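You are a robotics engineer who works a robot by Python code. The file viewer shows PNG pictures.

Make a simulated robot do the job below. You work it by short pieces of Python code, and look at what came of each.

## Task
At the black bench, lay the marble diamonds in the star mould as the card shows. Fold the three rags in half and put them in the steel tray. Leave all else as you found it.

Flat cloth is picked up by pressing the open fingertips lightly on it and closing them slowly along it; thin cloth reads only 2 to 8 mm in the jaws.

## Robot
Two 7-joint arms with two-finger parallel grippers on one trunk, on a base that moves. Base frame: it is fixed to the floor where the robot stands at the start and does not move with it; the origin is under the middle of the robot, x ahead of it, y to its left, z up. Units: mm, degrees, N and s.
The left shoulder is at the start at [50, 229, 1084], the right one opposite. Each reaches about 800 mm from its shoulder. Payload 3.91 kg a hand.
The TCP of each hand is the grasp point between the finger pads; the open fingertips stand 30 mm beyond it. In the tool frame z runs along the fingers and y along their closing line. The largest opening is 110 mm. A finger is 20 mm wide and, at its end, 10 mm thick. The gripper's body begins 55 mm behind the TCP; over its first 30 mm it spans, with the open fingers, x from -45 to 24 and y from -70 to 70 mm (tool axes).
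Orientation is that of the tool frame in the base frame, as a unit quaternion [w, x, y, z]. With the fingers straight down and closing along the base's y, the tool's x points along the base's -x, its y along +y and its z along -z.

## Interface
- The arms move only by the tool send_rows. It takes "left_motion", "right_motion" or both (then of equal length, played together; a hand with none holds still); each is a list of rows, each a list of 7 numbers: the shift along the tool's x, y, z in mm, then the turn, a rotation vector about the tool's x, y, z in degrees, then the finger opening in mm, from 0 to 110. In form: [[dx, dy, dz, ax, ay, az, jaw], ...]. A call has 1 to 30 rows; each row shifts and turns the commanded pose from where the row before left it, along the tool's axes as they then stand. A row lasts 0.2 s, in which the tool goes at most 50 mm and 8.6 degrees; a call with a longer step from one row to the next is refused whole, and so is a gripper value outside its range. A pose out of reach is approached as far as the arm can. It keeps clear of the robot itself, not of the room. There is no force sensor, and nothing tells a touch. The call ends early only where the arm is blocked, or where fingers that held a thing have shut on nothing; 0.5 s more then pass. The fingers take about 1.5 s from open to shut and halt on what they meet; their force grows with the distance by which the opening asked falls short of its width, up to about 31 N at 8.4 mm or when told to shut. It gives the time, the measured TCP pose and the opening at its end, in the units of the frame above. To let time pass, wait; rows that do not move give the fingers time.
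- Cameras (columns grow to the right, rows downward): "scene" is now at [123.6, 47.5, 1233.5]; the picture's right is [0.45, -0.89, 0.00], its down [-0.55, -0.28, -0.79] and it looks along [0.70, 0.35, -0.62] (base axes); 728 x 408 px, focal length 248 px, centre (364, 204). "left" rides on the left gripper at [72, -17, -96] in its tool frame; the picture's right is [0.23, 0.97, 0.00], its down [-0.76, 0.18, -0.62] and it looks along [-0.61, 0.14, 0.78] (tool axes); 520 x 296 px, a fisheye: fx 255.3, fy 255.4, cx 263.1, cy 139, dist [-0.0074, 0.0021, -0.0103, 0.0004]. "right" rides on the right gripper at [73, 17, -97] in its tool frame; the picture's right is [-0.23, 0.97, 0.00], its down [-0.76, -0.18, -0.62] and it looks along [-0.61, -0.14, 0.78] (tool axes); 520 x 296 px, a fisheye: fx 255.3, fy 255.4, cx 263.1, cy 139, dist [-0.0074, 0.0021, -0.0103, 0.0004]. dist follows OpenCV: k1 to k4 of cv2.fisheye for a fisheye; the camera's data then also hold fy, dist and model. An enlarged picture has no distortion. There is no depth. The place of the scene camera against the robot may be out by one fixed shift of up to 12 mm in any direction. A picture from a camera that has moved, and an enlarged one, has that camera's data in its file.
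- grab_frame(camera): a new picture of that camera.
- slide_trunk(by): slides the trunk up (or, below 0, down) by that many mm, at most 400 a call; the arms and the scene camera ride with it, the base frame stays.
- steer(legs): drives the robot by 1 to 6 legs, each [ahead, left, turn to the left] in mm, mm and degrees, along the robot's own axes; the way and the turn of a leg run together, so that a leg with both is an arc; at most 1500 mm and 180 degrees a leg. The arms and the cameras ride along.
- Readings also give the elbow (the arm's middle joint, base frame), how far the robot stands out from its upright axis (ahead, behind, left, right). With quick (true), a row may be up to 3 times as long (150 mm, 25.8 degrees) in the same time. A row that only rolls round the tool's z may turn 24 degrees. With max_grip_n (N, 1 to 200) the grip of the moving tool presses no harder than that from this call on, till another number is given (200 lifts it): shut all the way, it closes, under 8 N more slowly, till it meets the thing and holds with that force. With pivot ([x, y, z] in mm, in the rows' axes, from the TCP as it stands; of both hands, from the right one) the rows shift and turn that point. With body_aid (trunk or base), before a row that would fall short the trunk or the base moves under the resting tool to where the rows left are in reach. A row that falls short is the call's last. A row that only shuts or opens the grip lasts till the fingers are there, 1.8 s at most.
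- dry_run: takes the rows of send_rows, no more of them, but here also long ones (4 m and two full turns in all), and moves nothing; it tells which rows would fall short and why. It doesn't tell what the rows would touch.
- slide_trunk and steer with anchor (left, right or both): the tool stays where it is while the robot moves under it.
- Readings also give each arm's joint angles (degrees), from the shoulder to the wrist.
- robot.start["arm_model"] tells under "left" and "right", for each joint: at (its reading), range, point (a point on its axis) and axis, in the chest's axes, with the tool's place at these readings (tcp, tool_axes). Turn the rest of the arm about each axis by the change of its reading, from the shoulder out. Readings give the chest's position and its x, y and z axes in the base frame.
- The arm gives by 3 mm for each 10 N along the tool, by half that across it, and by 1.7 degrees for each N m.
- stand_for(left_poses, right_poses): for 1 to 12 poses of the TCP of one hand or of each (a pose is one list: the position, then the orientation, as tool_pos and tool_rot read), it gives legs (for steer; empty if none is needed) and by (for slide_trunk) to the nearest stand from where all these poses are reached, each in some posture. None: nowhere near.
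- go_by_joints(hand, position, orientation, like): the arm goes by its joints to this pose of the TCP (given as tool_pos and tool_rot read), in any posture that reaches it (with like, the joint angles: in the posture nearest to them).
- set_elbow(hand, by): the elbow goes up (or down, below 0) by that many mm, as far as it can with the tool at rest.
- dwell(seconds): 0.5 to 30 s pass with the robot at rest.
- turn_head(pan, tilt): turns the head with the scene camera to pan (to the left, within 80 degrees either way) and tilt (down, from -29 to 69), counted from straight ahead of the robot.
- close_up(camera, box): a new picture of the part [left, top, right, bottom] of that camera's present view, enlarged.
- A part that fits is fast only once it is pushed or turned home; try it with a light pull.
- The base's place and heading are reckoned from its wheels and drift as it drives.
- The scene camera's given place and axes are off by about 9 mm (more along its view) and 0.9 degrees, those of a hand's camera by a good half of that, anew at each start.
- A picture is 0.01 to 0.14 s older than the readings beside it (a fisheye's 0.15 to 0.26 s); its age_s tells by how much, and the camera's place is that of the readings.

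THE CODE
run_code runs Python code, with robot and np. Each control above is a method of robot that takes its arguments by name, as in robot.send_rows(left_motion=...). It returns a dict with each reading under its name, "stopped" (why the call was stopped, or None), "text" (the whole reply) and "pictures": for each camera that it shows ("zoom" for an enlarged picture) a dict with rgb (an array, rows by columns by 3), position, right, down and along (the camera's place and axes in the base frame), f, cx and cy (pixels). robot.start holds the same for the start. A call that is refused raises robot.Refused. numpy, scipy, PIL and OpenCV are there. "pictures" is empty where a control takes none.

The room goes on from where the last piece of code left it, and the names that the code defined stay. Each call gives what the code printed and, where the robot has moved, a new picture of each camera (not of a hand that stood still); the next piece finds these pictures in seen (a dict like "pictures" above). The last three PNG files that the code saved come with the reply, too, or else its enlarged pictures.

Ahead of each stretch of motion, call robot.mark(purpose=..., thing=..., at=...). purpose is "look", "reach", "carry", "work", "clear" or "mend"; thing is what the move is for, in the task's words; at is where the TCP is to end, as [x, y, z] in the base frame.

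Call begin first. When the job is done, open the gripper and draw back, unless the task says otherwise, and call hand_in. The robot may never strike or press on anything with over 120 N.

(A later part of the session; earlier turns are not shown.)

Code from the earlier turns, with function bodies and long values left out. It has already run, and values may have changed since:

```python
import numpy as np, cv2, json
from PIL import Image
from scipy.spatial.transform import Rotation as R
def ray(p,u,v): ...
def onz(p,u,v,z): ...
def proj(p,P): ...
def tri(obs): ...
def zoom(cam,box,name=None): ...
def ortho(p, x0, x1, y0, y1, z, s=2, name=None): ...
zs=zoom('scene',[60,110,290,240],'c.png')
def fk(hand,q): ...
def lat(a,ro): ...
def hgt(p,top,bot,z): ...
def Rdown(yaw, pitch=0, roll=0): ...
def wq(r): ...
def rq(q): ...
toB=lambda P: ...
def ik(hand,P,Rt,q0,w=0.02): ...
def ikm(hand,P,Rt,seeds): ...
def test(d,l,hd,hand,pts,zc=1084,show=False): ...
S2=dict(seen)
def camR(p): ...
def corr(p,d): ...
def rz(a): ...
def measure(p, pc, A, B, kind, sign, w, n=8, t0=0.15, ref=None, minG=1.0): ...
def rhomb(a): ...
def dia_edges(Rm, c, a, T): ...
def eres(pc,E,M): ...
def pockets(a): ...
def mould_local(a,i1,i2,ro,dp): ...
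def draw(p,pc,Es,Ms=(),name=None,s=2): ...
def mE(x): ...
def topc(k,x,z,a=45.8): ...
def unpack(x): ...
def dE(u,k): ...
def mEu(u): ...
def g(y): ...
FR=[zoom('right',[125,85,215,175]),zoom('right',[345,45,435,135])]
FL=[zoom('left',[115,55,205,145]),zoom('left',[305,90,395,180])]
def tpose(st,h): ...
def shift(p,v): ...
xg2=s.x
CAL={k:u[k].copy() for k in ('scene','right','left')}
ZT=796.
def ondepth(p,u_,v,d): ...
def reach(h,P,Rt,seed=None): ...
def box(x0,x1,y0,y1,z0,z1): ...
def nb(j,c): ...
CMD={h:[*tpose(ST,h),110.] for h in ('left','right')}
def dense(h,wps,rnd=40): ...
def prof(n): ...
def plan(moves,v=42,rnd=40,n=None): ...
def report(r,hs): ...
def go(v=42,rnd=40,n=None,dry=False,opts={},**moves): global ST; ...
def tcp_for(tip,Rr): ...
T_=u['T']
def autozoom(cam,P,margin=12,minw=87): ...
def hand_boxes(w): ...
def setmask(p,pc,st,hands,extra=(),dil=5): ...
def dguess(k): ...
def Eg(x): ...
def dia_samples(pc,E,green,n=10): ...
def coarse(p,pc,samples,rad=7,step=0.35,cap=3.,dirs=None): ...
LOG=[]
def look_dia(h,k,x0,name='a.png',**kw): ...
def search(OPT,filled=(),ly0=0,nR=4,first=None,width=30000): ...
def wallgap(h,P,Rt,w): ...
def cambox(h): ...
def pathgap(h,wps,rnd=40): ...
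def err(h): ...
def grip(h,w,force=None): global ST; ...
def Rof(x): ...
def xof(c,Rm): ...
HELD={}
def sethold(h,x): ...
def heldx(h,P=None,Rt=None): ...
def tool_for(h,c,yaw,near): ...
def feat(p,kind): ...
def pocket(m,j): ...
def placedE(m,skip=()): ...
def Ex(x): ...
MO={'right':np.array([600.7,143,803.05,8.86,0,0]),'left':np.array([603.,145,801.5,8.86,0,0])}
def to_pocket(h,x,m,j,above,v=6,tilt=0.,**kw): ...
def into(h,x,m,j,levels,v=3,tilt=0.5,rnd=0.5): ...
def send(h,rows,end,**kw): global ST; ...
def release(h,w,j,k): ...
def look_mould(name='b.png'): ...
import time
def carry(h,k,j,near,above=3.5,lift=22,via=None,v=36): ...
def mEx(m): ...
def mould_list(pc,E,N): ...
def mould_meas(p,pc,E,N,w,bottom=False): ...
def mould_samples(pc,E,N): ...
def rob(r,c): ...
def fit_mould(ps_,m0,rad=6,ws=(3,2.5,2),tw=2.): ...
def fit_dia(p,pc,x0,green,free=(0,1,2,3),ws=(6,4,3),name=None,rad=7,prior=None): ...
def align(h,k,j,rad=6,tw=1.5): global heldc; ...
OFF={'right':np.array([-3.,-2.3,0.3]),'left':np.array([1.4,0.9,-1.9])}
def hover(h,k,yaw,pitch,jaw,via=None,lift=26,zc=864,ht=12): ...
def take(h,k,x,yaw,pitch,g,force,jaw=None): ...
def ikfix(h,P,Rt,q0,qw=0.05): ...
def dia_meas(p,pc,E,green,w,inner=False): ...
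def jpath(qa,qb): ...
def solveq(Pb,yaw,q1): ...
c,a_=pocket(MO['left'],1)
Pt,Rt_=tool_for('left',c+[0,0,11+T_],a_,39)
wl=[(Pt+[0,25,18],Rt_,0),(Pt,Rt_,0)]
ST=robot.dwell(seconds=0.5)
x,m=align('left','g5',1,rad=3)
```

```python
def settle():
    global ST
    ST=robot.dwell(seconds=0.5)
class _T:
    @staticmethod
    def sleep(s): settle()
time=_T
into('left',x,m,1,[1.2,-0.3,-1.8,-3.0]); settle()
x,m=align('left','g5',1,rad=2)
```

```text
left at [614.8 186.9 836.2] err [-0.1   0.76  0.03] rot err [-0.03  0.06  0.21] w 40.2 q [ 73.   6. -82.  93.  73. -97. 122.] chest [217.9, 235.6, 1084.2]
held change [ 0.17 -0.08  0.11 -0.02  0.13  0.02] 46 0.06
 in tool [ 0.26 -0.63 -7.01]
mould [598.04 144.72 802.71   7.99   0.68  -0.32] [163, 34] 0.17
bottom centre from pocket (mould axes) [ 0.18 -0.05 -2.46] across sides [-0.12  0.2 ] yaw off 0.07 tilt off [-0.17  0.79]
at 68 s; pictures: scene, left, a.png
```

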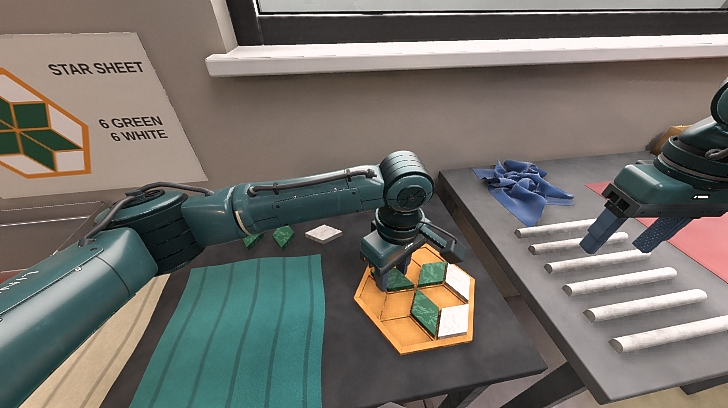

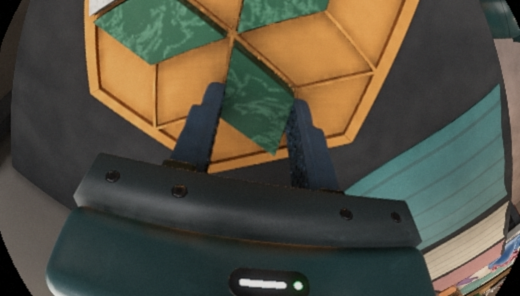

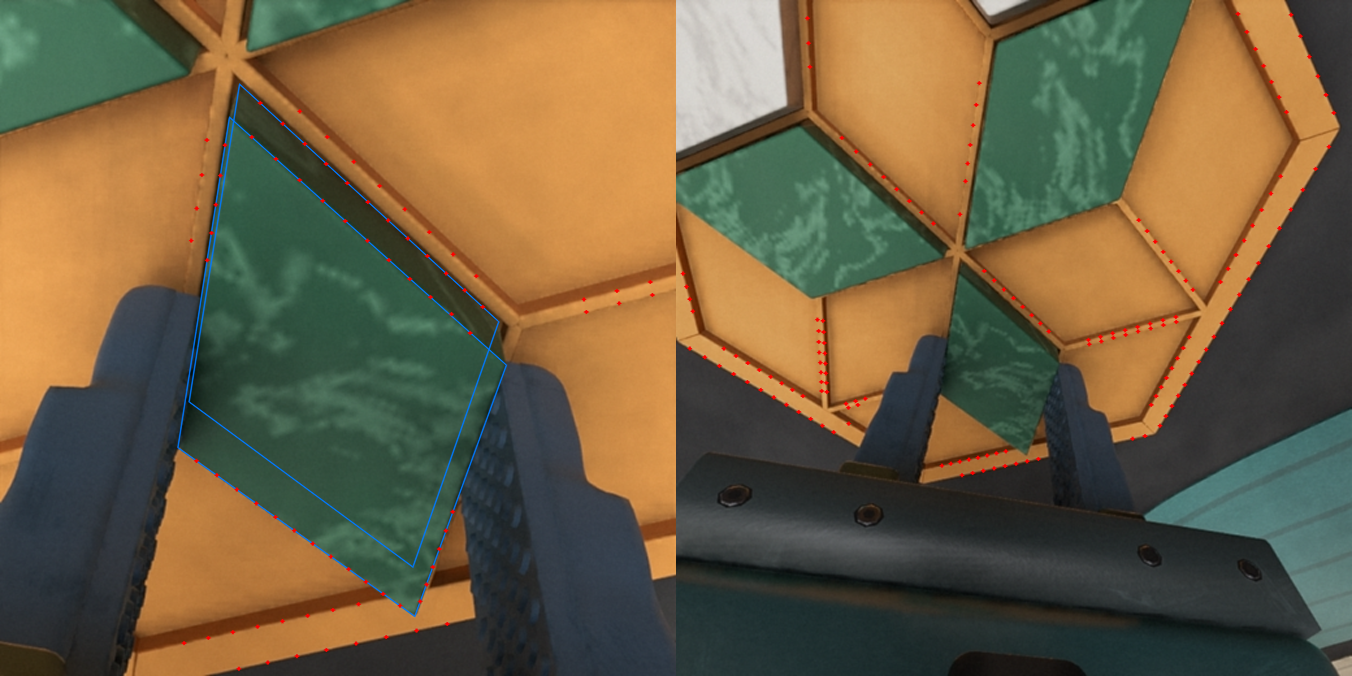

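```python
release('left',51,1,'g5')
OFF['left']=np.array([-1.,1.,-0.5])
x=hover('left','w4',62.4,0,56)
pmz=look_mould()
```

```text
left at [614.9 186.9 835.9] err [ 0.    0.76 -0.27] rot err [-0.03  0.06  0.21] w 51.5 q [ 73.   6. -82.  93.  73. -97. 122.] chest [217.9, 235.6, 1084.3]
{'body': 102, 'mid': 115, 'cam': 176, 'fing': 119, 'wrist': 99, 'sill': 51}
left at [737.5 327.7 849.1] err [ 0.17  1.07 -0.47] rot err [0.1  0.06 0.12] w 55.4 q [ 75.  22. -75.  80.  75. -96. 118.] chest [217.9, 235.6, 1084.5]
w4 [736.58 323.92 807.73 -88.1    0.     0.  ] 60 0.1 top centre from fingertips (tool) [ 3.46 -1.05 11.67]
from guess [-0.75 -2.71  0.16 -0.98]
at 71 s; pictures: scene, left, a.png, b.png
```

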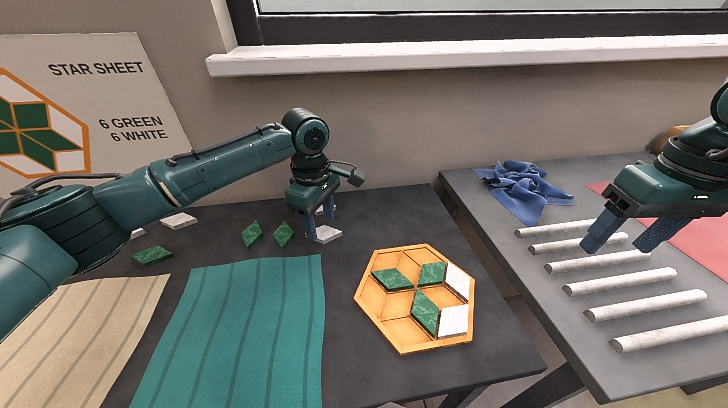

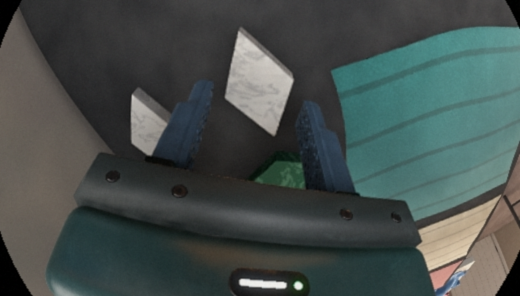

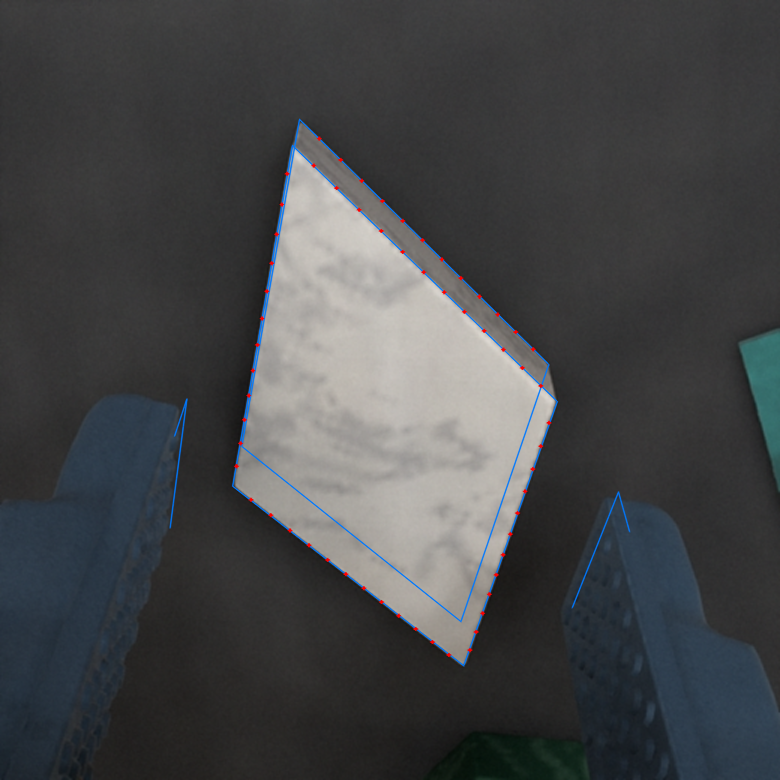

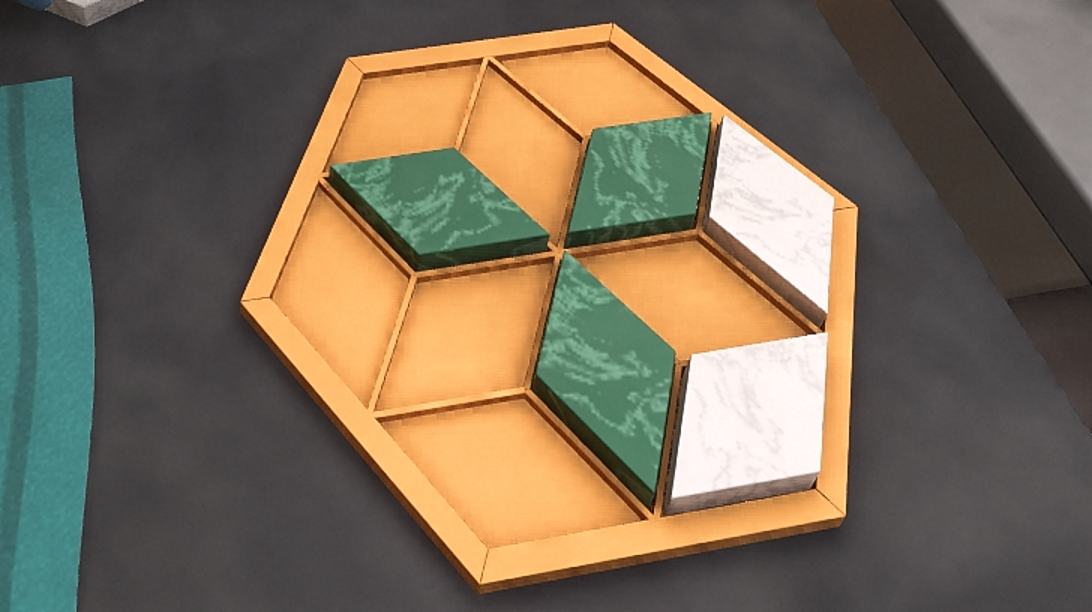

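```python
x=take('left','w4',x,x[3]+150,0,5.5,20)
assert 38<ST['left_width']<42
carry('left','w4',11,39,above=4.5)
x,m=align('left','w4',11,rad=4)
```

```text
left at [736.6 323.9 832.2] err [-0.01  0.75 -0.03] rot err [ 0.06 -0.1  -0.05] w 55.4 q [ 73.  21. -76.  80.  73. -95. 118.] chest [217.9, 235.6, 1084.5]
left at [736.6 323.8 832.1] err [-0.01  0.65 -0.13] rot err [ 0.04  0.16 -0.05] w 40.2 q [ 73.  21. -76.  80.  73. -95. 118.] chest [217.9, 235.6, 1084.5]
w4 [737.26 323.26 808.03 -87.89   0.     0.  ] 44 0.14 top centre from fingertips (tool) [ 0.2  -0.88 -5.93]
{'body': 104, 'mid': 116, 'cam': 178, 'fing': 128, 'wrist': 100, 'sill': 52}
left at [670.6 116.8 842.3] err [ 0.45  0.62 -1.05] rot err [0.07 0.17 0.19] w 40.2 q [ 77.  -9. -81.  65.  74. -94. 110.] chest [218.1, 235.7, 1083.6]
held change [-0.26  0.39 -0.17  0.01  0.33  0.04] 46 0.08
 in tool [ 0.16 -0.41 -5.76]
mould [598.72 145.48 803.51   8.     0.81  -0.26] [98, 19] 0.07
bottom centre from pocket (mould axes) [-0.6   0.77  2.76] across sides [ 0.94 -0.62] yaw off 0.18 tilt off [-0.41  0.47]
at 77 s; pictures: scene, left, a.png
```

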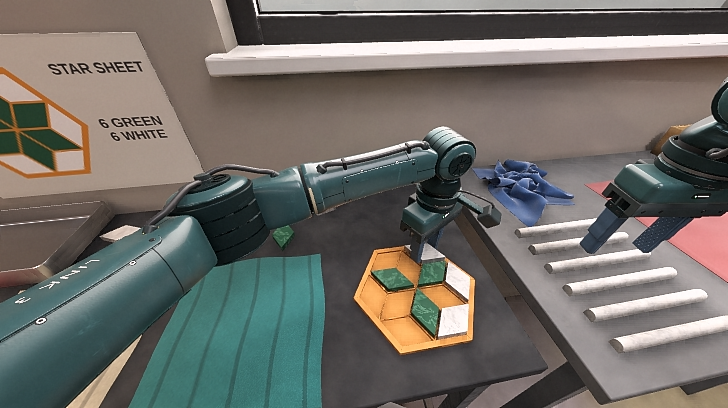

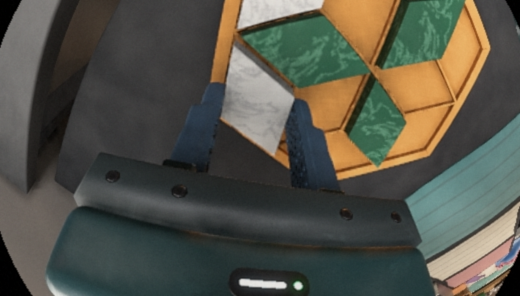

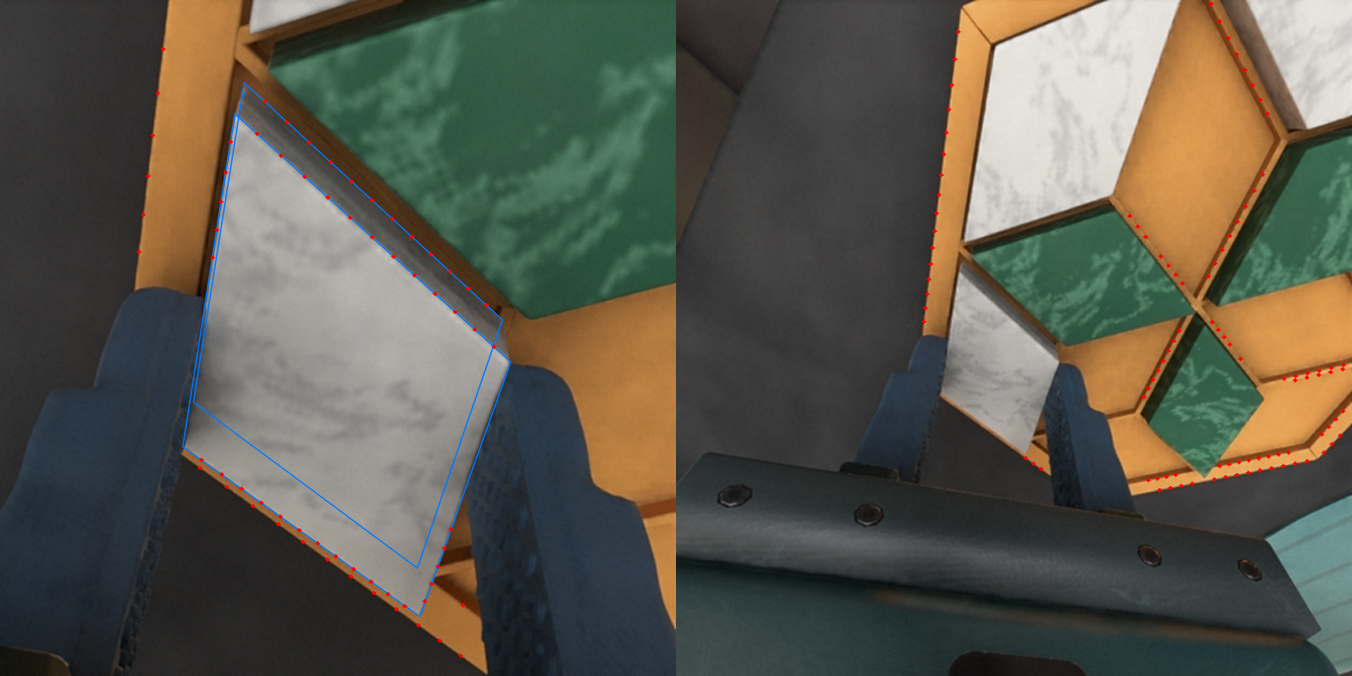

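```python
into('left',x,m,11,[2.2,1.0,-0.5,-2.0,-3.3]); settle()
x,m=align('left','w4',11,rad=2)
```

```text
left at [670.6 116.2 836.9] err [-0.12  0.74 -0.39] rot err [-0.21 -0.11  0.01] w 40.2 q [ 76.  -9. -82.  65.  73. -94. 110.] chest [218.0, 235.7, 1083.6]
held change [ 0.55  0.48 -1.76  0.19  0.74 -1.37] 45 0.26
 in tool [-0.55 -0.36 -4.  ]
mould [598.74 145.36 803.47   8.01   0.78  -0.28] [99, 17] 0.08
bottom centre from pocket (mould axes) [ 0.55  0.3  -4.6 ] across sides [0.02 0.58] yaw off 0.01 tilt off [ 0.29 -1.38]
at 79 s; pictures: scene, left, a.png
```

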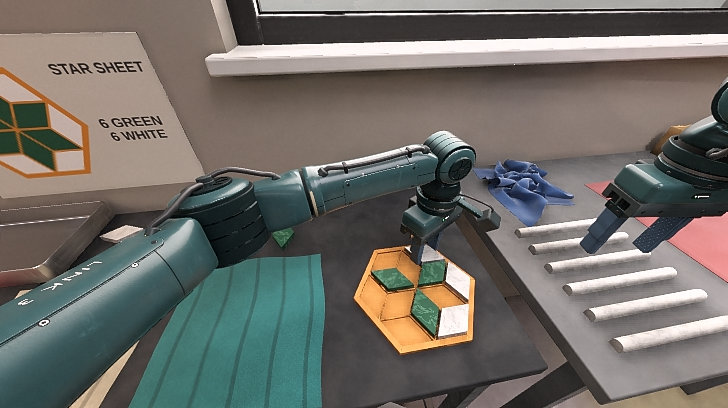

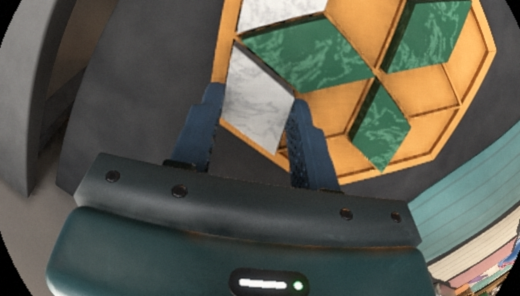

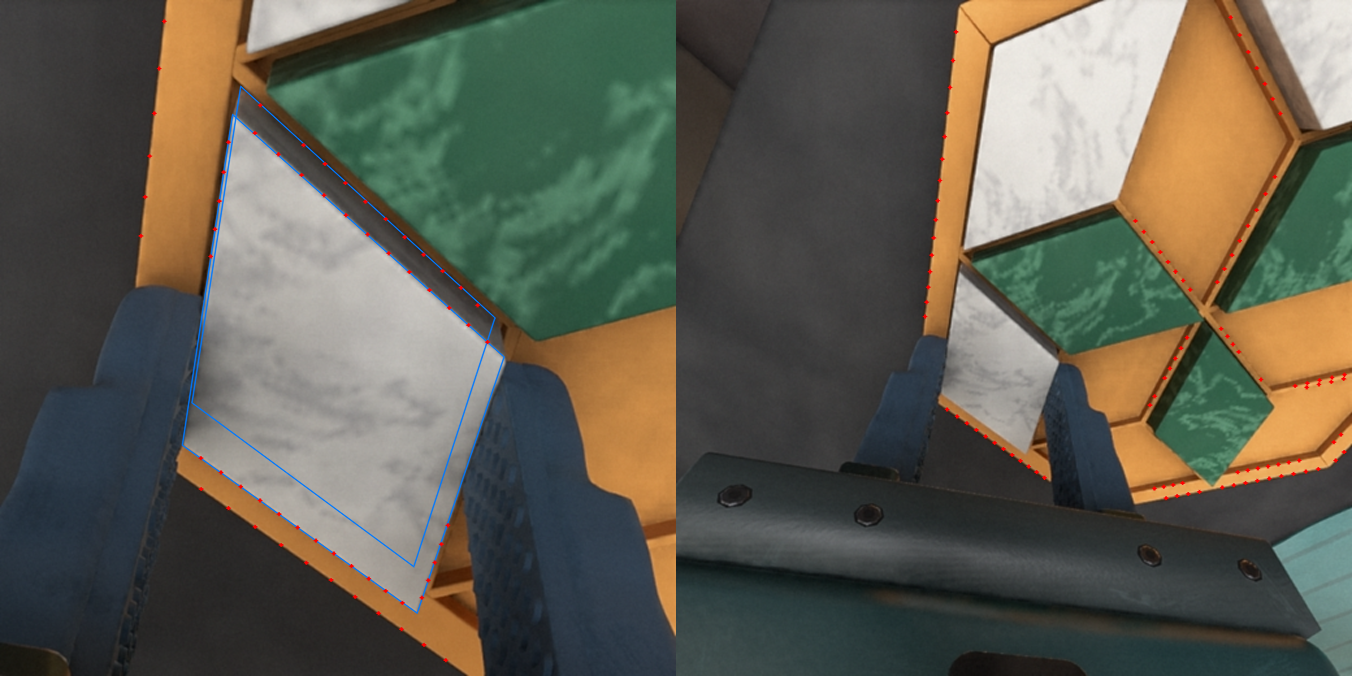

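```python
release('left',51,11,'w4')
OFF['left']=np.array([-1.7,-1.8,0])
Rg=Rdown(57.6,6); print(wallgap('left',tcp_for([827,344.5,802],Rg),Rg,56))
x=hover('left','w3',57.6,6,56,zc=858,ht=11)
pmz=look_mould()
```

```text
left at [670.6 116.3 836.8] err [-0.12  0.84 -0.49] rot err [-0.21 -0.11  0.01] w 51.5 q [ 76.  -9. -82.  65.  73. -94. 110.] chest [218.0, 235.7, 1083.5]
{'body': 18, 'mid': 28, 'cam': 99, 'fing': 34, 'wrist': 23}
{'body': 19, 'mid': 28, 'cam': 99, 'fing': 34, 'wrist': 23, 'sill': 2}
left at [825.1 342.8 848.2] err [-0.1   0.93 -0.7 ] rot err [-0.18  0.28 -0.05] w 54.2 q [ 80.  10. -78.  51.  70. -92.  97.] chest [218.1, 235.5, 1084.4]
w3 [827.49 343.73 808.22  87.48   0.     0.  ] 60 0.24 top centre from fingertips (tool) [ 2.29 -1.65  9.96]
from guess [ 0.61 -0.78  0.15 -1.01]
at 82 s; pictures: scene, left, a.png, b.png
```

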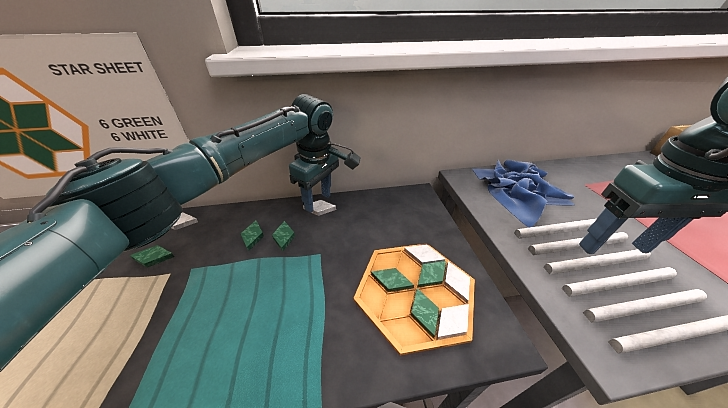

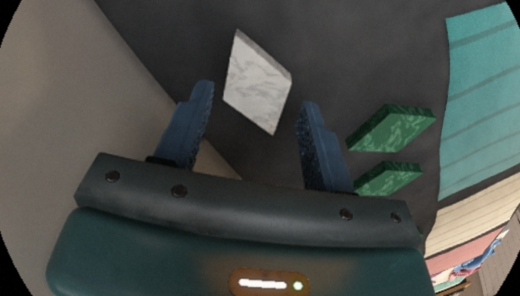

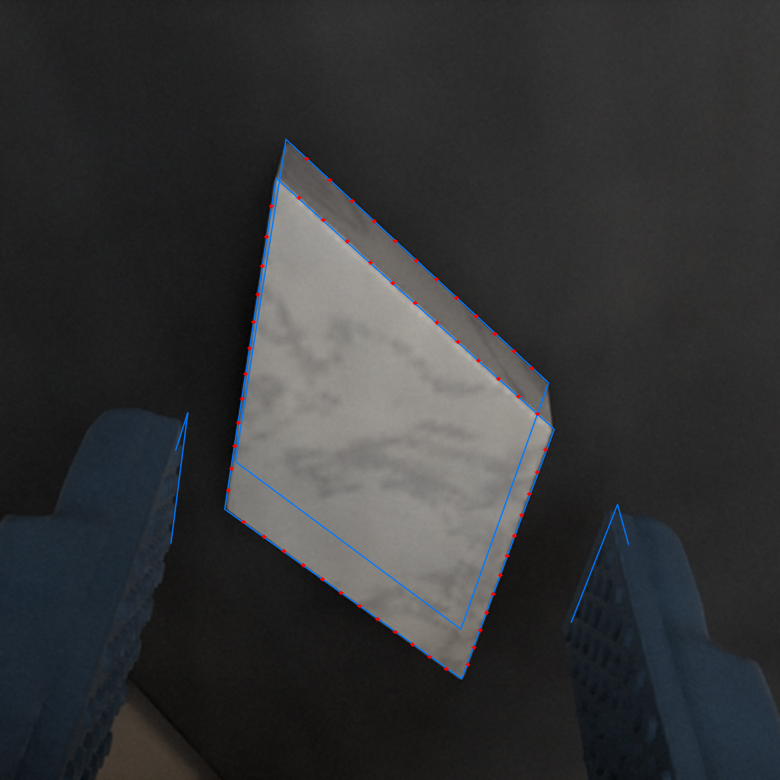

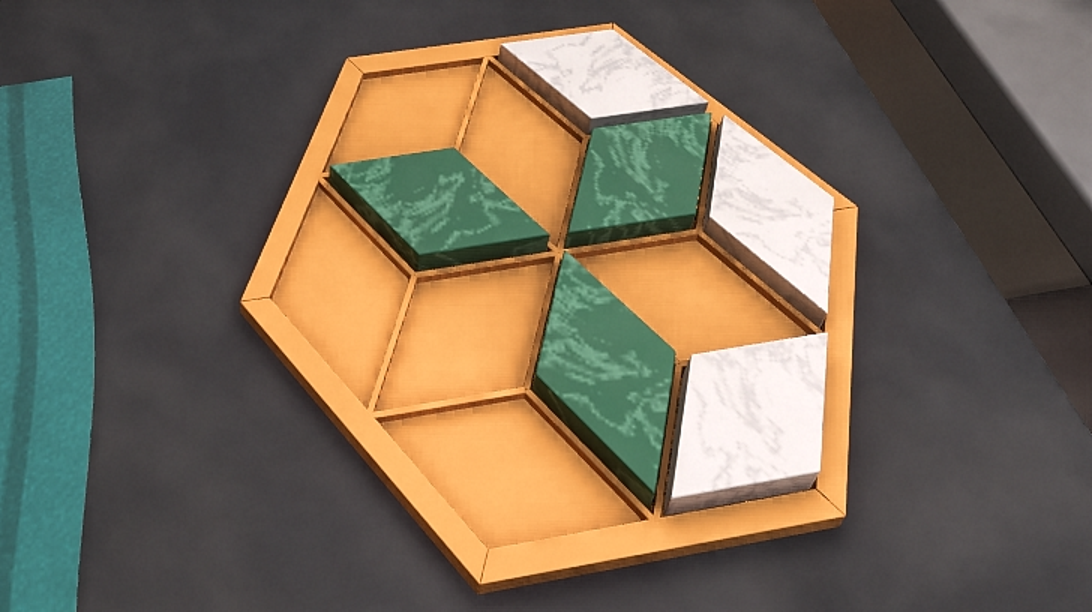

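```python
x=take('left','w3',x,x[3]-30,6,5.0,20)
assert 38<ST['left_width']<42
MO['left']=np.array([598.,145,803,8.0,0,0])
carry('left','w3',7,-21,above=4.5,lift=20)
x,m=align('left','w3',7,rad=4)
```

```text
left at [826.  340.4 832.9] err [ 0.19  0.55 -0.15] rot err [-0.08  0.34  0.07] w 54.2 q [ 79.  10. -80.  50.  71. -90.  97.] chest [218.0, 235.9, 1083.5]
left at [825.7 340.5 832. ] err [-0.11  0.65 -1.05] rot err [-0.11 -0.07 -0.05] w 40.2 q [ 79.  10. -80.  50.  71. -90.  97.] chest [218.0, 235.8, 1083.5]
w3 [828.39 343.17 808.86  87.58   0.     0.  ] 44 0.37 top centre from fingertips (tool) [-1.17 -0.88 -6.61]
{'body': 18, 'mid': 28, 'cam': 99, 'fing': 43, 'wrist': 23, 'sill': 1}
left at [583.9 225.6 842.2] err [-0.21  1.   -0.51] rot err [-0.11 -0.06  0.19] w 40.2 q [ 76.  16. -86. 110.  72. -92.  71.] chest [218.0, 235.8, 1083.3]
held change [ 1.75 -0.03 -0.3  -0.27  0.04 -0.12] 16 0.19
 in tool [-2.77 -0.24 -6.14]
mould [596.56 144.59 802.87   8.04   0.4   -0.3 ] [96, 43] 0.15
bottom centre from pocket (mould axes) [3.19 0.93 3.42] across sides [-2.38 -0.8 ] yaw off -0.12 tilt off [-0.48  0.12]
at 89 s; pictures: scene, left, a.png
```

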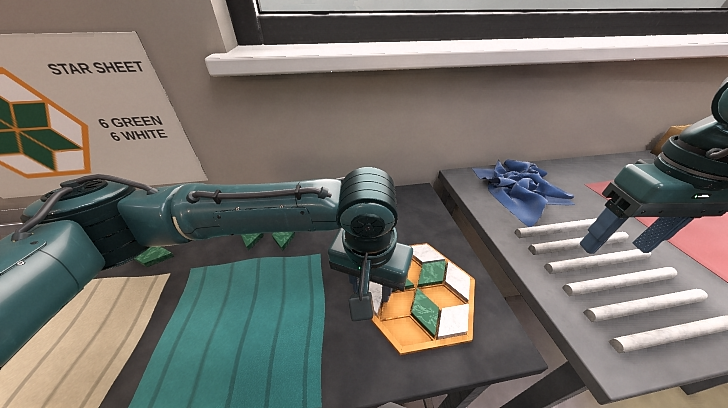

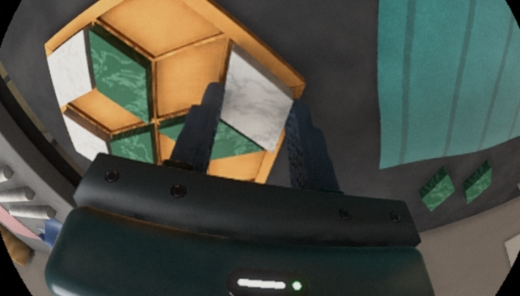

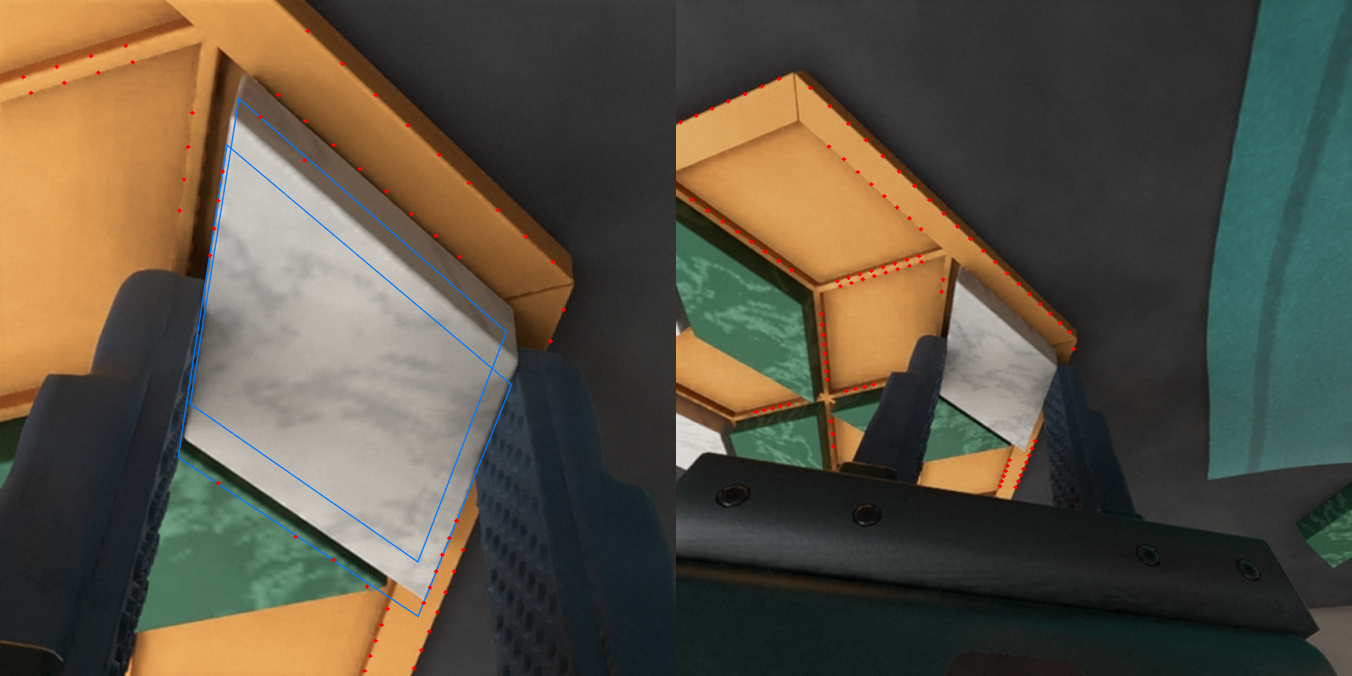

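```python
def align(h,k,j,rad=6,tw=1.5,drad=3):
    global heldc
    x0=heldx(h); p=autozoom(h,Ex(x0),margin=14); pc=corr(p,CAL[h]); setmask(p,pc,ST,[h],dil=2)
    if drad:
        x,M,e=fit_dia(p,pc,x0,k[0]=='g',free=range(6),rad=drad,ws=(6,4,3,3),prior=[.15,.15,.15,.3,tw,tw])
    else: x,M,e=x0,np.zeros((0,7)),0
    heldc=x[:3]
    print('held change',x-x0,len(M),round(e,2)); sethold(h,x); print(' in tool',HELD[h][0]-[0,0,30])
    pm=autozoom(h,mEx(MO[h])[0],margin=8); 
    if pm['f']<380: pm=zoom(h,[105,0,425,200])
    pmc=corr(pm,CAL[h]); setmask(pm,pmc,ST,[h],[Ex(x)]+placedE(MO[h]),dil=3)
    m,Ms,e=fit_mould([(pm,pmc)],MO[h],rad); setmask(pm,pmc,ST,[h],[Ex(x)]+placedE(m),dil=2); setmask(p,pc,ST,[h],[Ex(x)]+placedE(m),dil=4)
    m,Ms,e=fit_mould([(pm,pmc),(p,pc)],m,0,ws=(2.5,2)); print('mould',m,[len(M_) for M_ in Ms],round(e,2)); MO[h]=m
    c,a_=pocket(m,j); bot=x[:3]-T_*Rof(x)[:,2]; dl=Rof(m).T@(bot-c); db=rz(a_).T@(bot-c)
    print('bottom centre from pocket (mould axes)',dl,'across sides',np.array([db[:2]@[.5,.866],db[:2]@[.5,-.866]]),'yaw off',round((x[3]-a_+90)%180-90,2),'tilt off',x[4:]-m[4:])
    im1=draw(p,pc,[Ex(x)],[M,Ms[1]],s=1.3); im2=draw(pm,pmc,[],[Ms[0]],s=1.3); Image.fromarray(np.hstack([im1,im2])).save('a.png')
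    LOG.append((h,ST,p,k,M,x,pm,m)); return x,m
l=[l for l in LOG if len(l)==6][-1]; P,Rt=tpose(l[1],'left'); HELD['left']=(Rt.T@(l[5][:3]-P),Rt.T@Rof(l[5]))
draw(l[2],corr(l[2],CAL['left']),[Ex(l[5])],[l[4]],'b.png',s=1.5)
x,m=align('left','w3',7,rad=3)
```

```text
held change [-1.21  1.23 -1.   -0.08  0.06 -0.43] 45 0.09
 in tool [ 0.51 -0.19 -5.78]
mould [596.55 144.58 802.87   8.04   0.43  -0.32] [97, 34] 0.12
bottom centre from pocket (mould axes) [0.49 2.59 2.69] across sides [-2.47  1.99] yaw off 0.08 tilt off [-0.48 -0.17]
at 89 s; pictures: b.png, a.png
```

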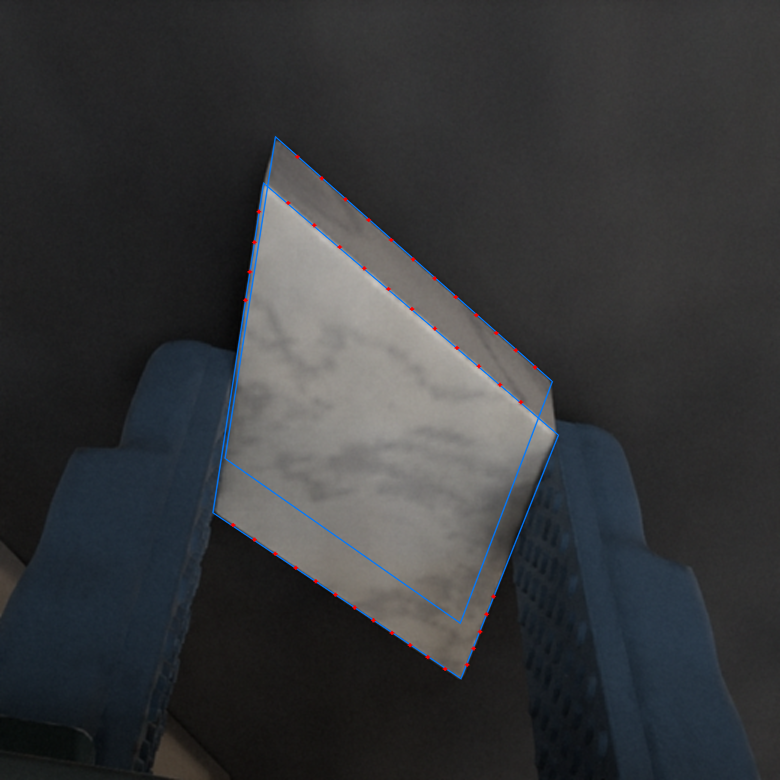

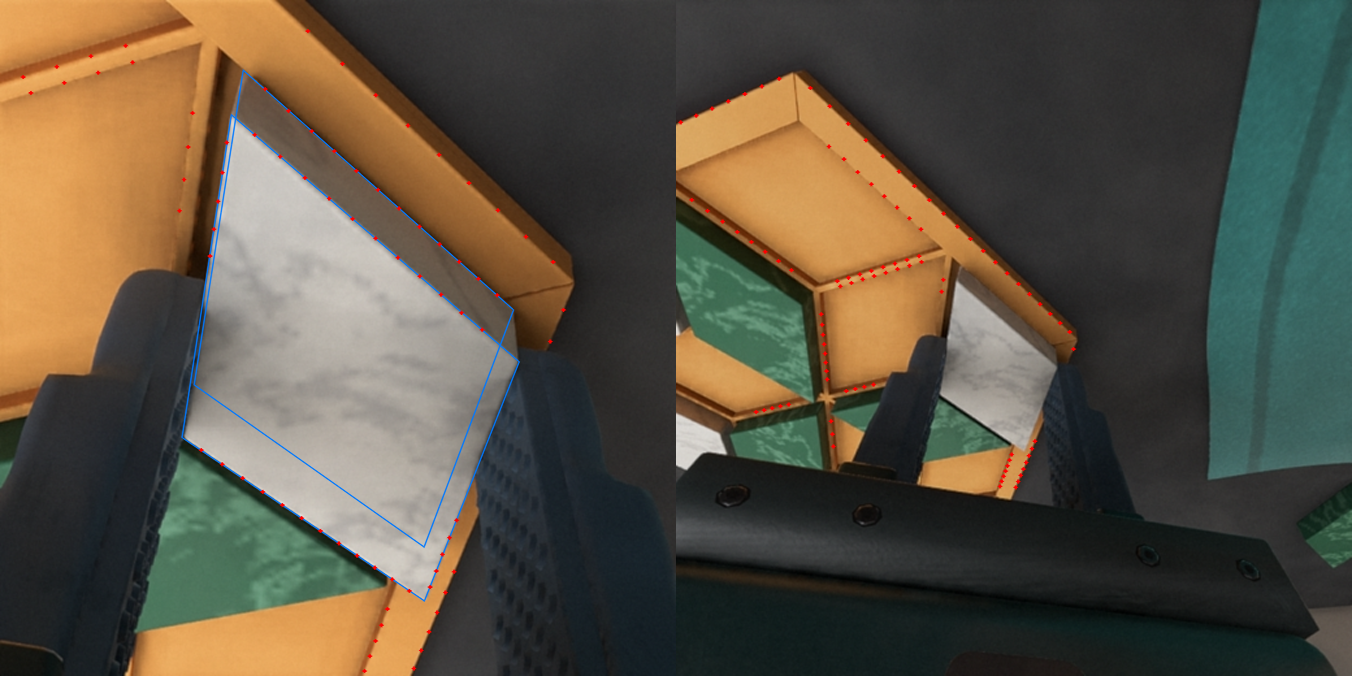

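```python
REL={}
for h_,p_,P_,q_ in (('right',FR[0],[678.4,248.9,1038.0],[-0.002,-0.003,1.0,-0.004]),('left',FL[0],[532.7,609.5,1040.8],[-0.004,-0.003,1.0,-0.003])):
    Rt=rq(q_).as_matrix(); REL[h_]=(Rt.T@(p_['position']-P_),Rt.T@camR(corr(p_,np.zeros(6))))
def sync(h):
    p=corr(robot.grab_frame(camera=h)['pictures'][h],np.zeros(6)); Rt=camR(p)@REL[h][1].T
    ST[h+'_tool_pos']=list(p['position']-Rt@REL[h][0]); ST[h+'_tool_rot']=wq(R.from_matrix(Rt))
def settle(h='left'):
    global ST
    ST=robot.dwell(seconds=0.5); sync(h)
sync('left'); sethold('left',x); print(HELD['left'][0]-[0,0,30])
into('left',x,m,7,[2.6,2.0,0.8,-0.6,-2.0,-3.2]) if False else None
def into(h,x,m,j,levels,tilt=0.5):
    c,a_=pocket(m,j); n=Rof(m)[:,2]; bot=x[:3]-T_*Rof(x)[:,2]
    dy=(a_-x[3]+90)%180-90; dR=R.from_rotvec(np.radians([tilt*(m[4]-x[4]),tilt*(m[5]-x[5]),dy])).as_matrix()
    P,Rt=tpose(ST,h); Pp,Rm,jw=CMD[h]; rows=[]; R2=dR@Rm
    for a2 in levels:
        P2=CMD[h][0]+(c+n*a2+dR@(P-bot))-P
        rows.append([*map(float,Rm.T@(P2-Pp)),*map(float,np.degrees(R.from_matrix(Rm.T@R2).as_rotvec())),jw]); Pp,Rm=P2,R2
    return send(h,rows,[Pp,Rm,jw])
into('left',x,m,7,[2.5,1.8,0.6,-0.8,-2.1,-3.2]); settle()
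x,m=align('left','w3',7,rad=2,drad=0)
```

```text
[-0.27 -0.53 -6.  ]
left at [584.2 222.4 837.1] err [0.13 0.54 0.29] rot err [ 0.12 -0.12  0.29] w 40.2 q [ 76.  15. -87. 109.  71. -92.  71.] chest [217.9, 235.8, 1083.4]
held change [0. 0. 0. 0. 0. 0.] 0 0
 in tool [-0.27 -0.53 -6.  ]
mould [596.47 144.55 802.96   8.02   0.4   -0.35] [91, 30] 0.14
bottom centre from pocket (mould axes) [ 0.43 -0.27 -2.52] across sides [-0.   -0.44] yaw off 0.08 tilt off [-0.   -0.05]
at 91 s; pictures: scene, left, a.png
```

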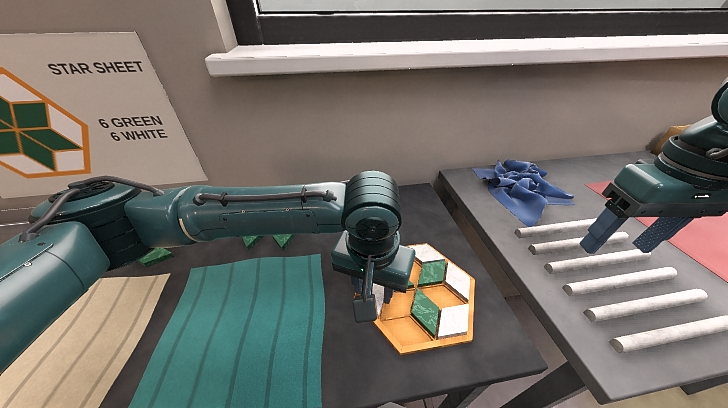

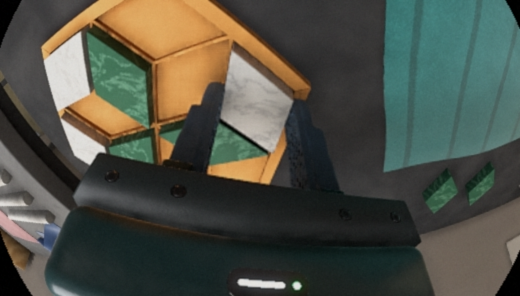

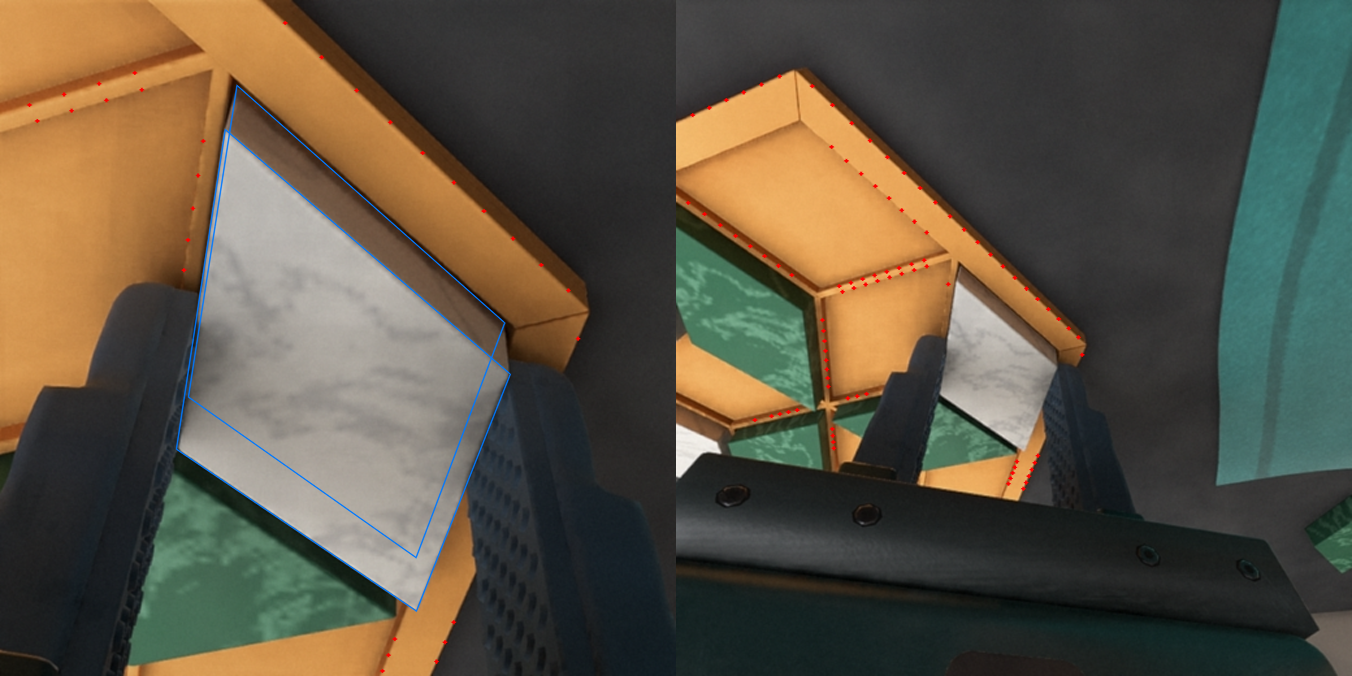

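```python
def crop(p,box,s,name):
    Image.fromarray(p['rgb'][box[1]:box[3],box[0]:box[2]]).resize(((box[2]-box[0])*s,(box[3]-box[1])*s),Image.BICUBIC).save(name)
crop(S2['scene'],[0,180,150,310],7,'a.png'); crop(S2['left'],[340,95,500,215],7,'b.png')
Image.fromarray(zs['rgb']).resize((1456,816),Image.BICUBIC).save('c.png')
```

```text
at 91 s; pictures: a.png, b.png, c.png
```

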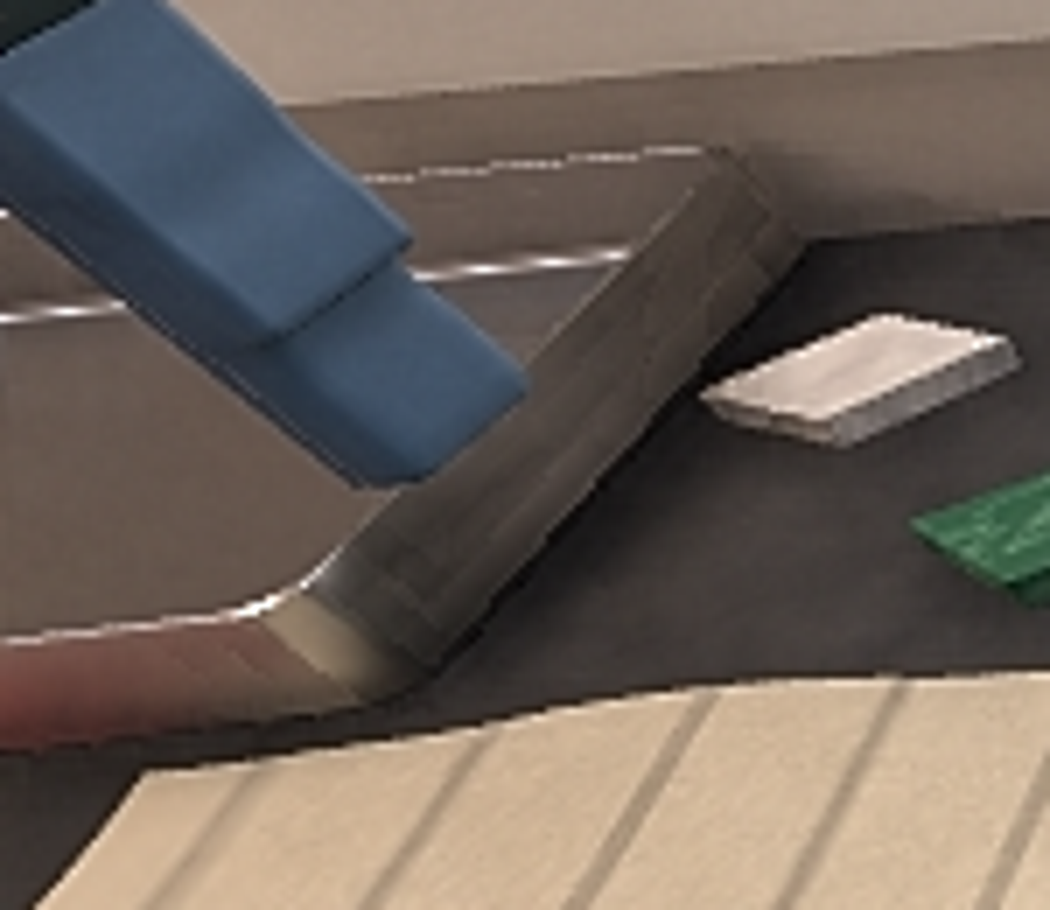

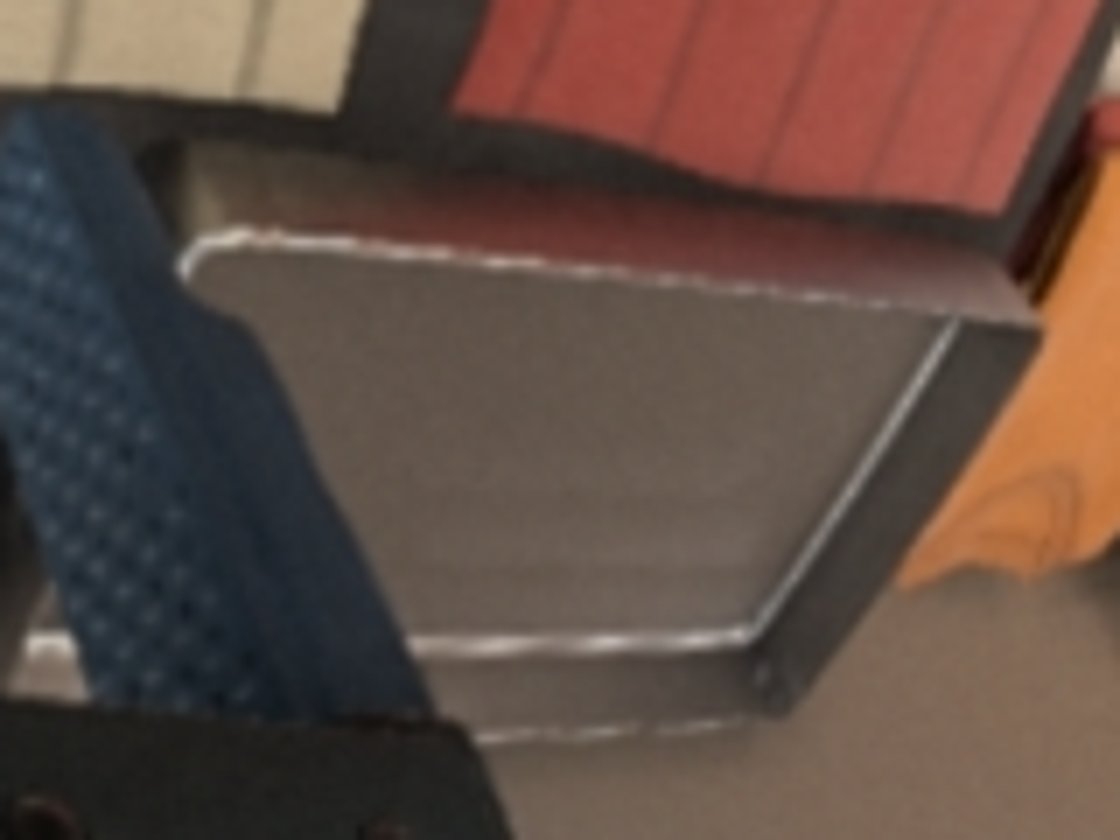

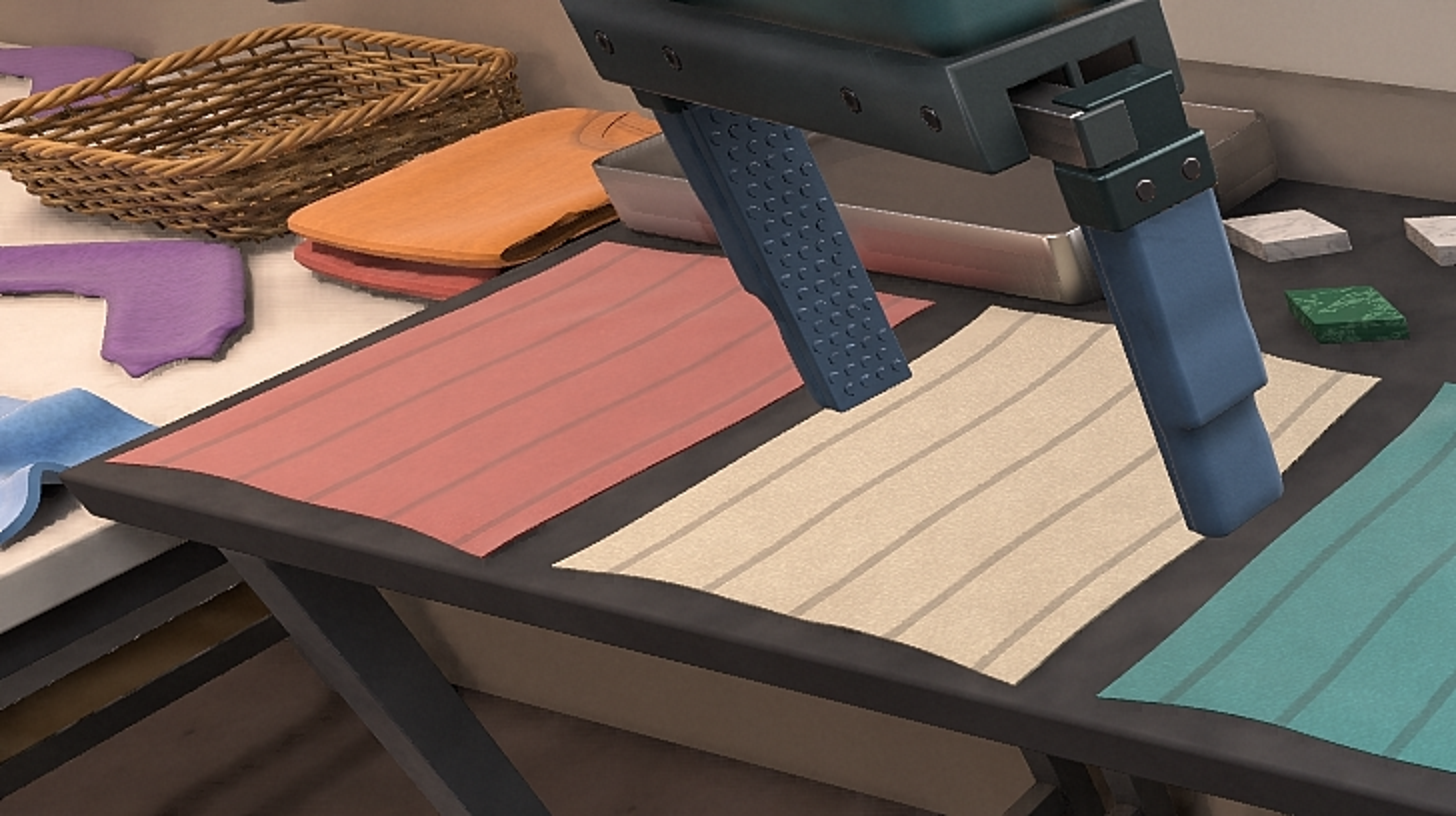

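```python
sc=corr(S2['scene'],CAL['scene']); lc=shift(corr(S2['left'],CAL['left']),xg2[65:68])
cs_=lambda x,y:(x/7,180+y/7); cl_=lambda x,y:(340+x/7,95+y/7)
X,e=tri([(sc,*cs_(285,597)),(lc,*cl_(205,245))]); print(toB(X),X[2],e)
for q in [(450,650),(800,245),(330,712),(0,752)]: print('foot',toB(onz(sc,*cs_(*q),ZT)))
for zz in (835,):
    for q in [(330,560),(700,180),(230,618),(0,640),(690,150)]: print('rim',toB(onz(sc,*cs_(*q),zz)))
    for q in [(250,235),(1035,322),(785,712),(480,738)]: print('rimL',toB(onz(lc,*cl_(*q),zz)))
for q in [(955,325),(752,630),(30,643),(420,645)]: print('floorL',toB(onz(lc,*cl_(*q),ZT+3)))
```

```text
[280.57 804.3 ] 838.1533914194781 [np.float64(0.5605814650213042), np.float64(0.5605814650210657)]
foot [294.76 805.21]
foot [462.43 808.17]
foot [278.   822.37]
foot [278.62 898.17]
rim [295.79 806.84]
rim [451.59 809.27]
rim [279.28 817.45]
rim [281.21 868.83]
rim [469.56 822.51]
rimL [278.1  817.02]
rimL [ 278.14 1132.96]
rimL [ 462.89 1140.35]
rimL [467.43 988.5 ]
floorL [ 307.42 1143.06]
floorL [ 456.32 1138.88]
floorL [460.51 825.62]
floorL [460.52 974.24]
at 91 s; pictures: none, as the robot has not moved
```

```python
release('left',51,7,'w3')
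OFF['left']=np.array([-1.5,0.5,0])
x=hover('left','w6',-44.5,0,56,zc=858,ht=12)
pmz=look_mould()
```

```text
left at [584.  222.6 835.8] err [-0.07  0.74 -1.01] rot err [ 0.14 -0.    0.29] w 51.5 q [ 76.  15. -87. 109.  71. -92.  71.] chest [218.0, 235.8, 1083.3]
{'body': 31, 'mid': 43, 'cam': 128, 'fing': 48, 'wrist': 28, 'sill': 0}
left at [739.6 769.3 850. ] err [-0.39  0.27 -0.07] rot err [ 0.04  0.11 -0.27] w 54.2 q [ 79.  58. -79.  53.  84. -88. -51.] chest [218.0, 235.8, 1083.7]
w6 [743.34 765.51 806.62 -74.64   0.     0.  ] 60 0.1 top centre from fingertips (tool) [-6.55  0.08 13.21]
from guess [ 3.35 -3.52 -1.45 -0.76]
at 96 s; pictures: scene, left, a.png, b.png
```

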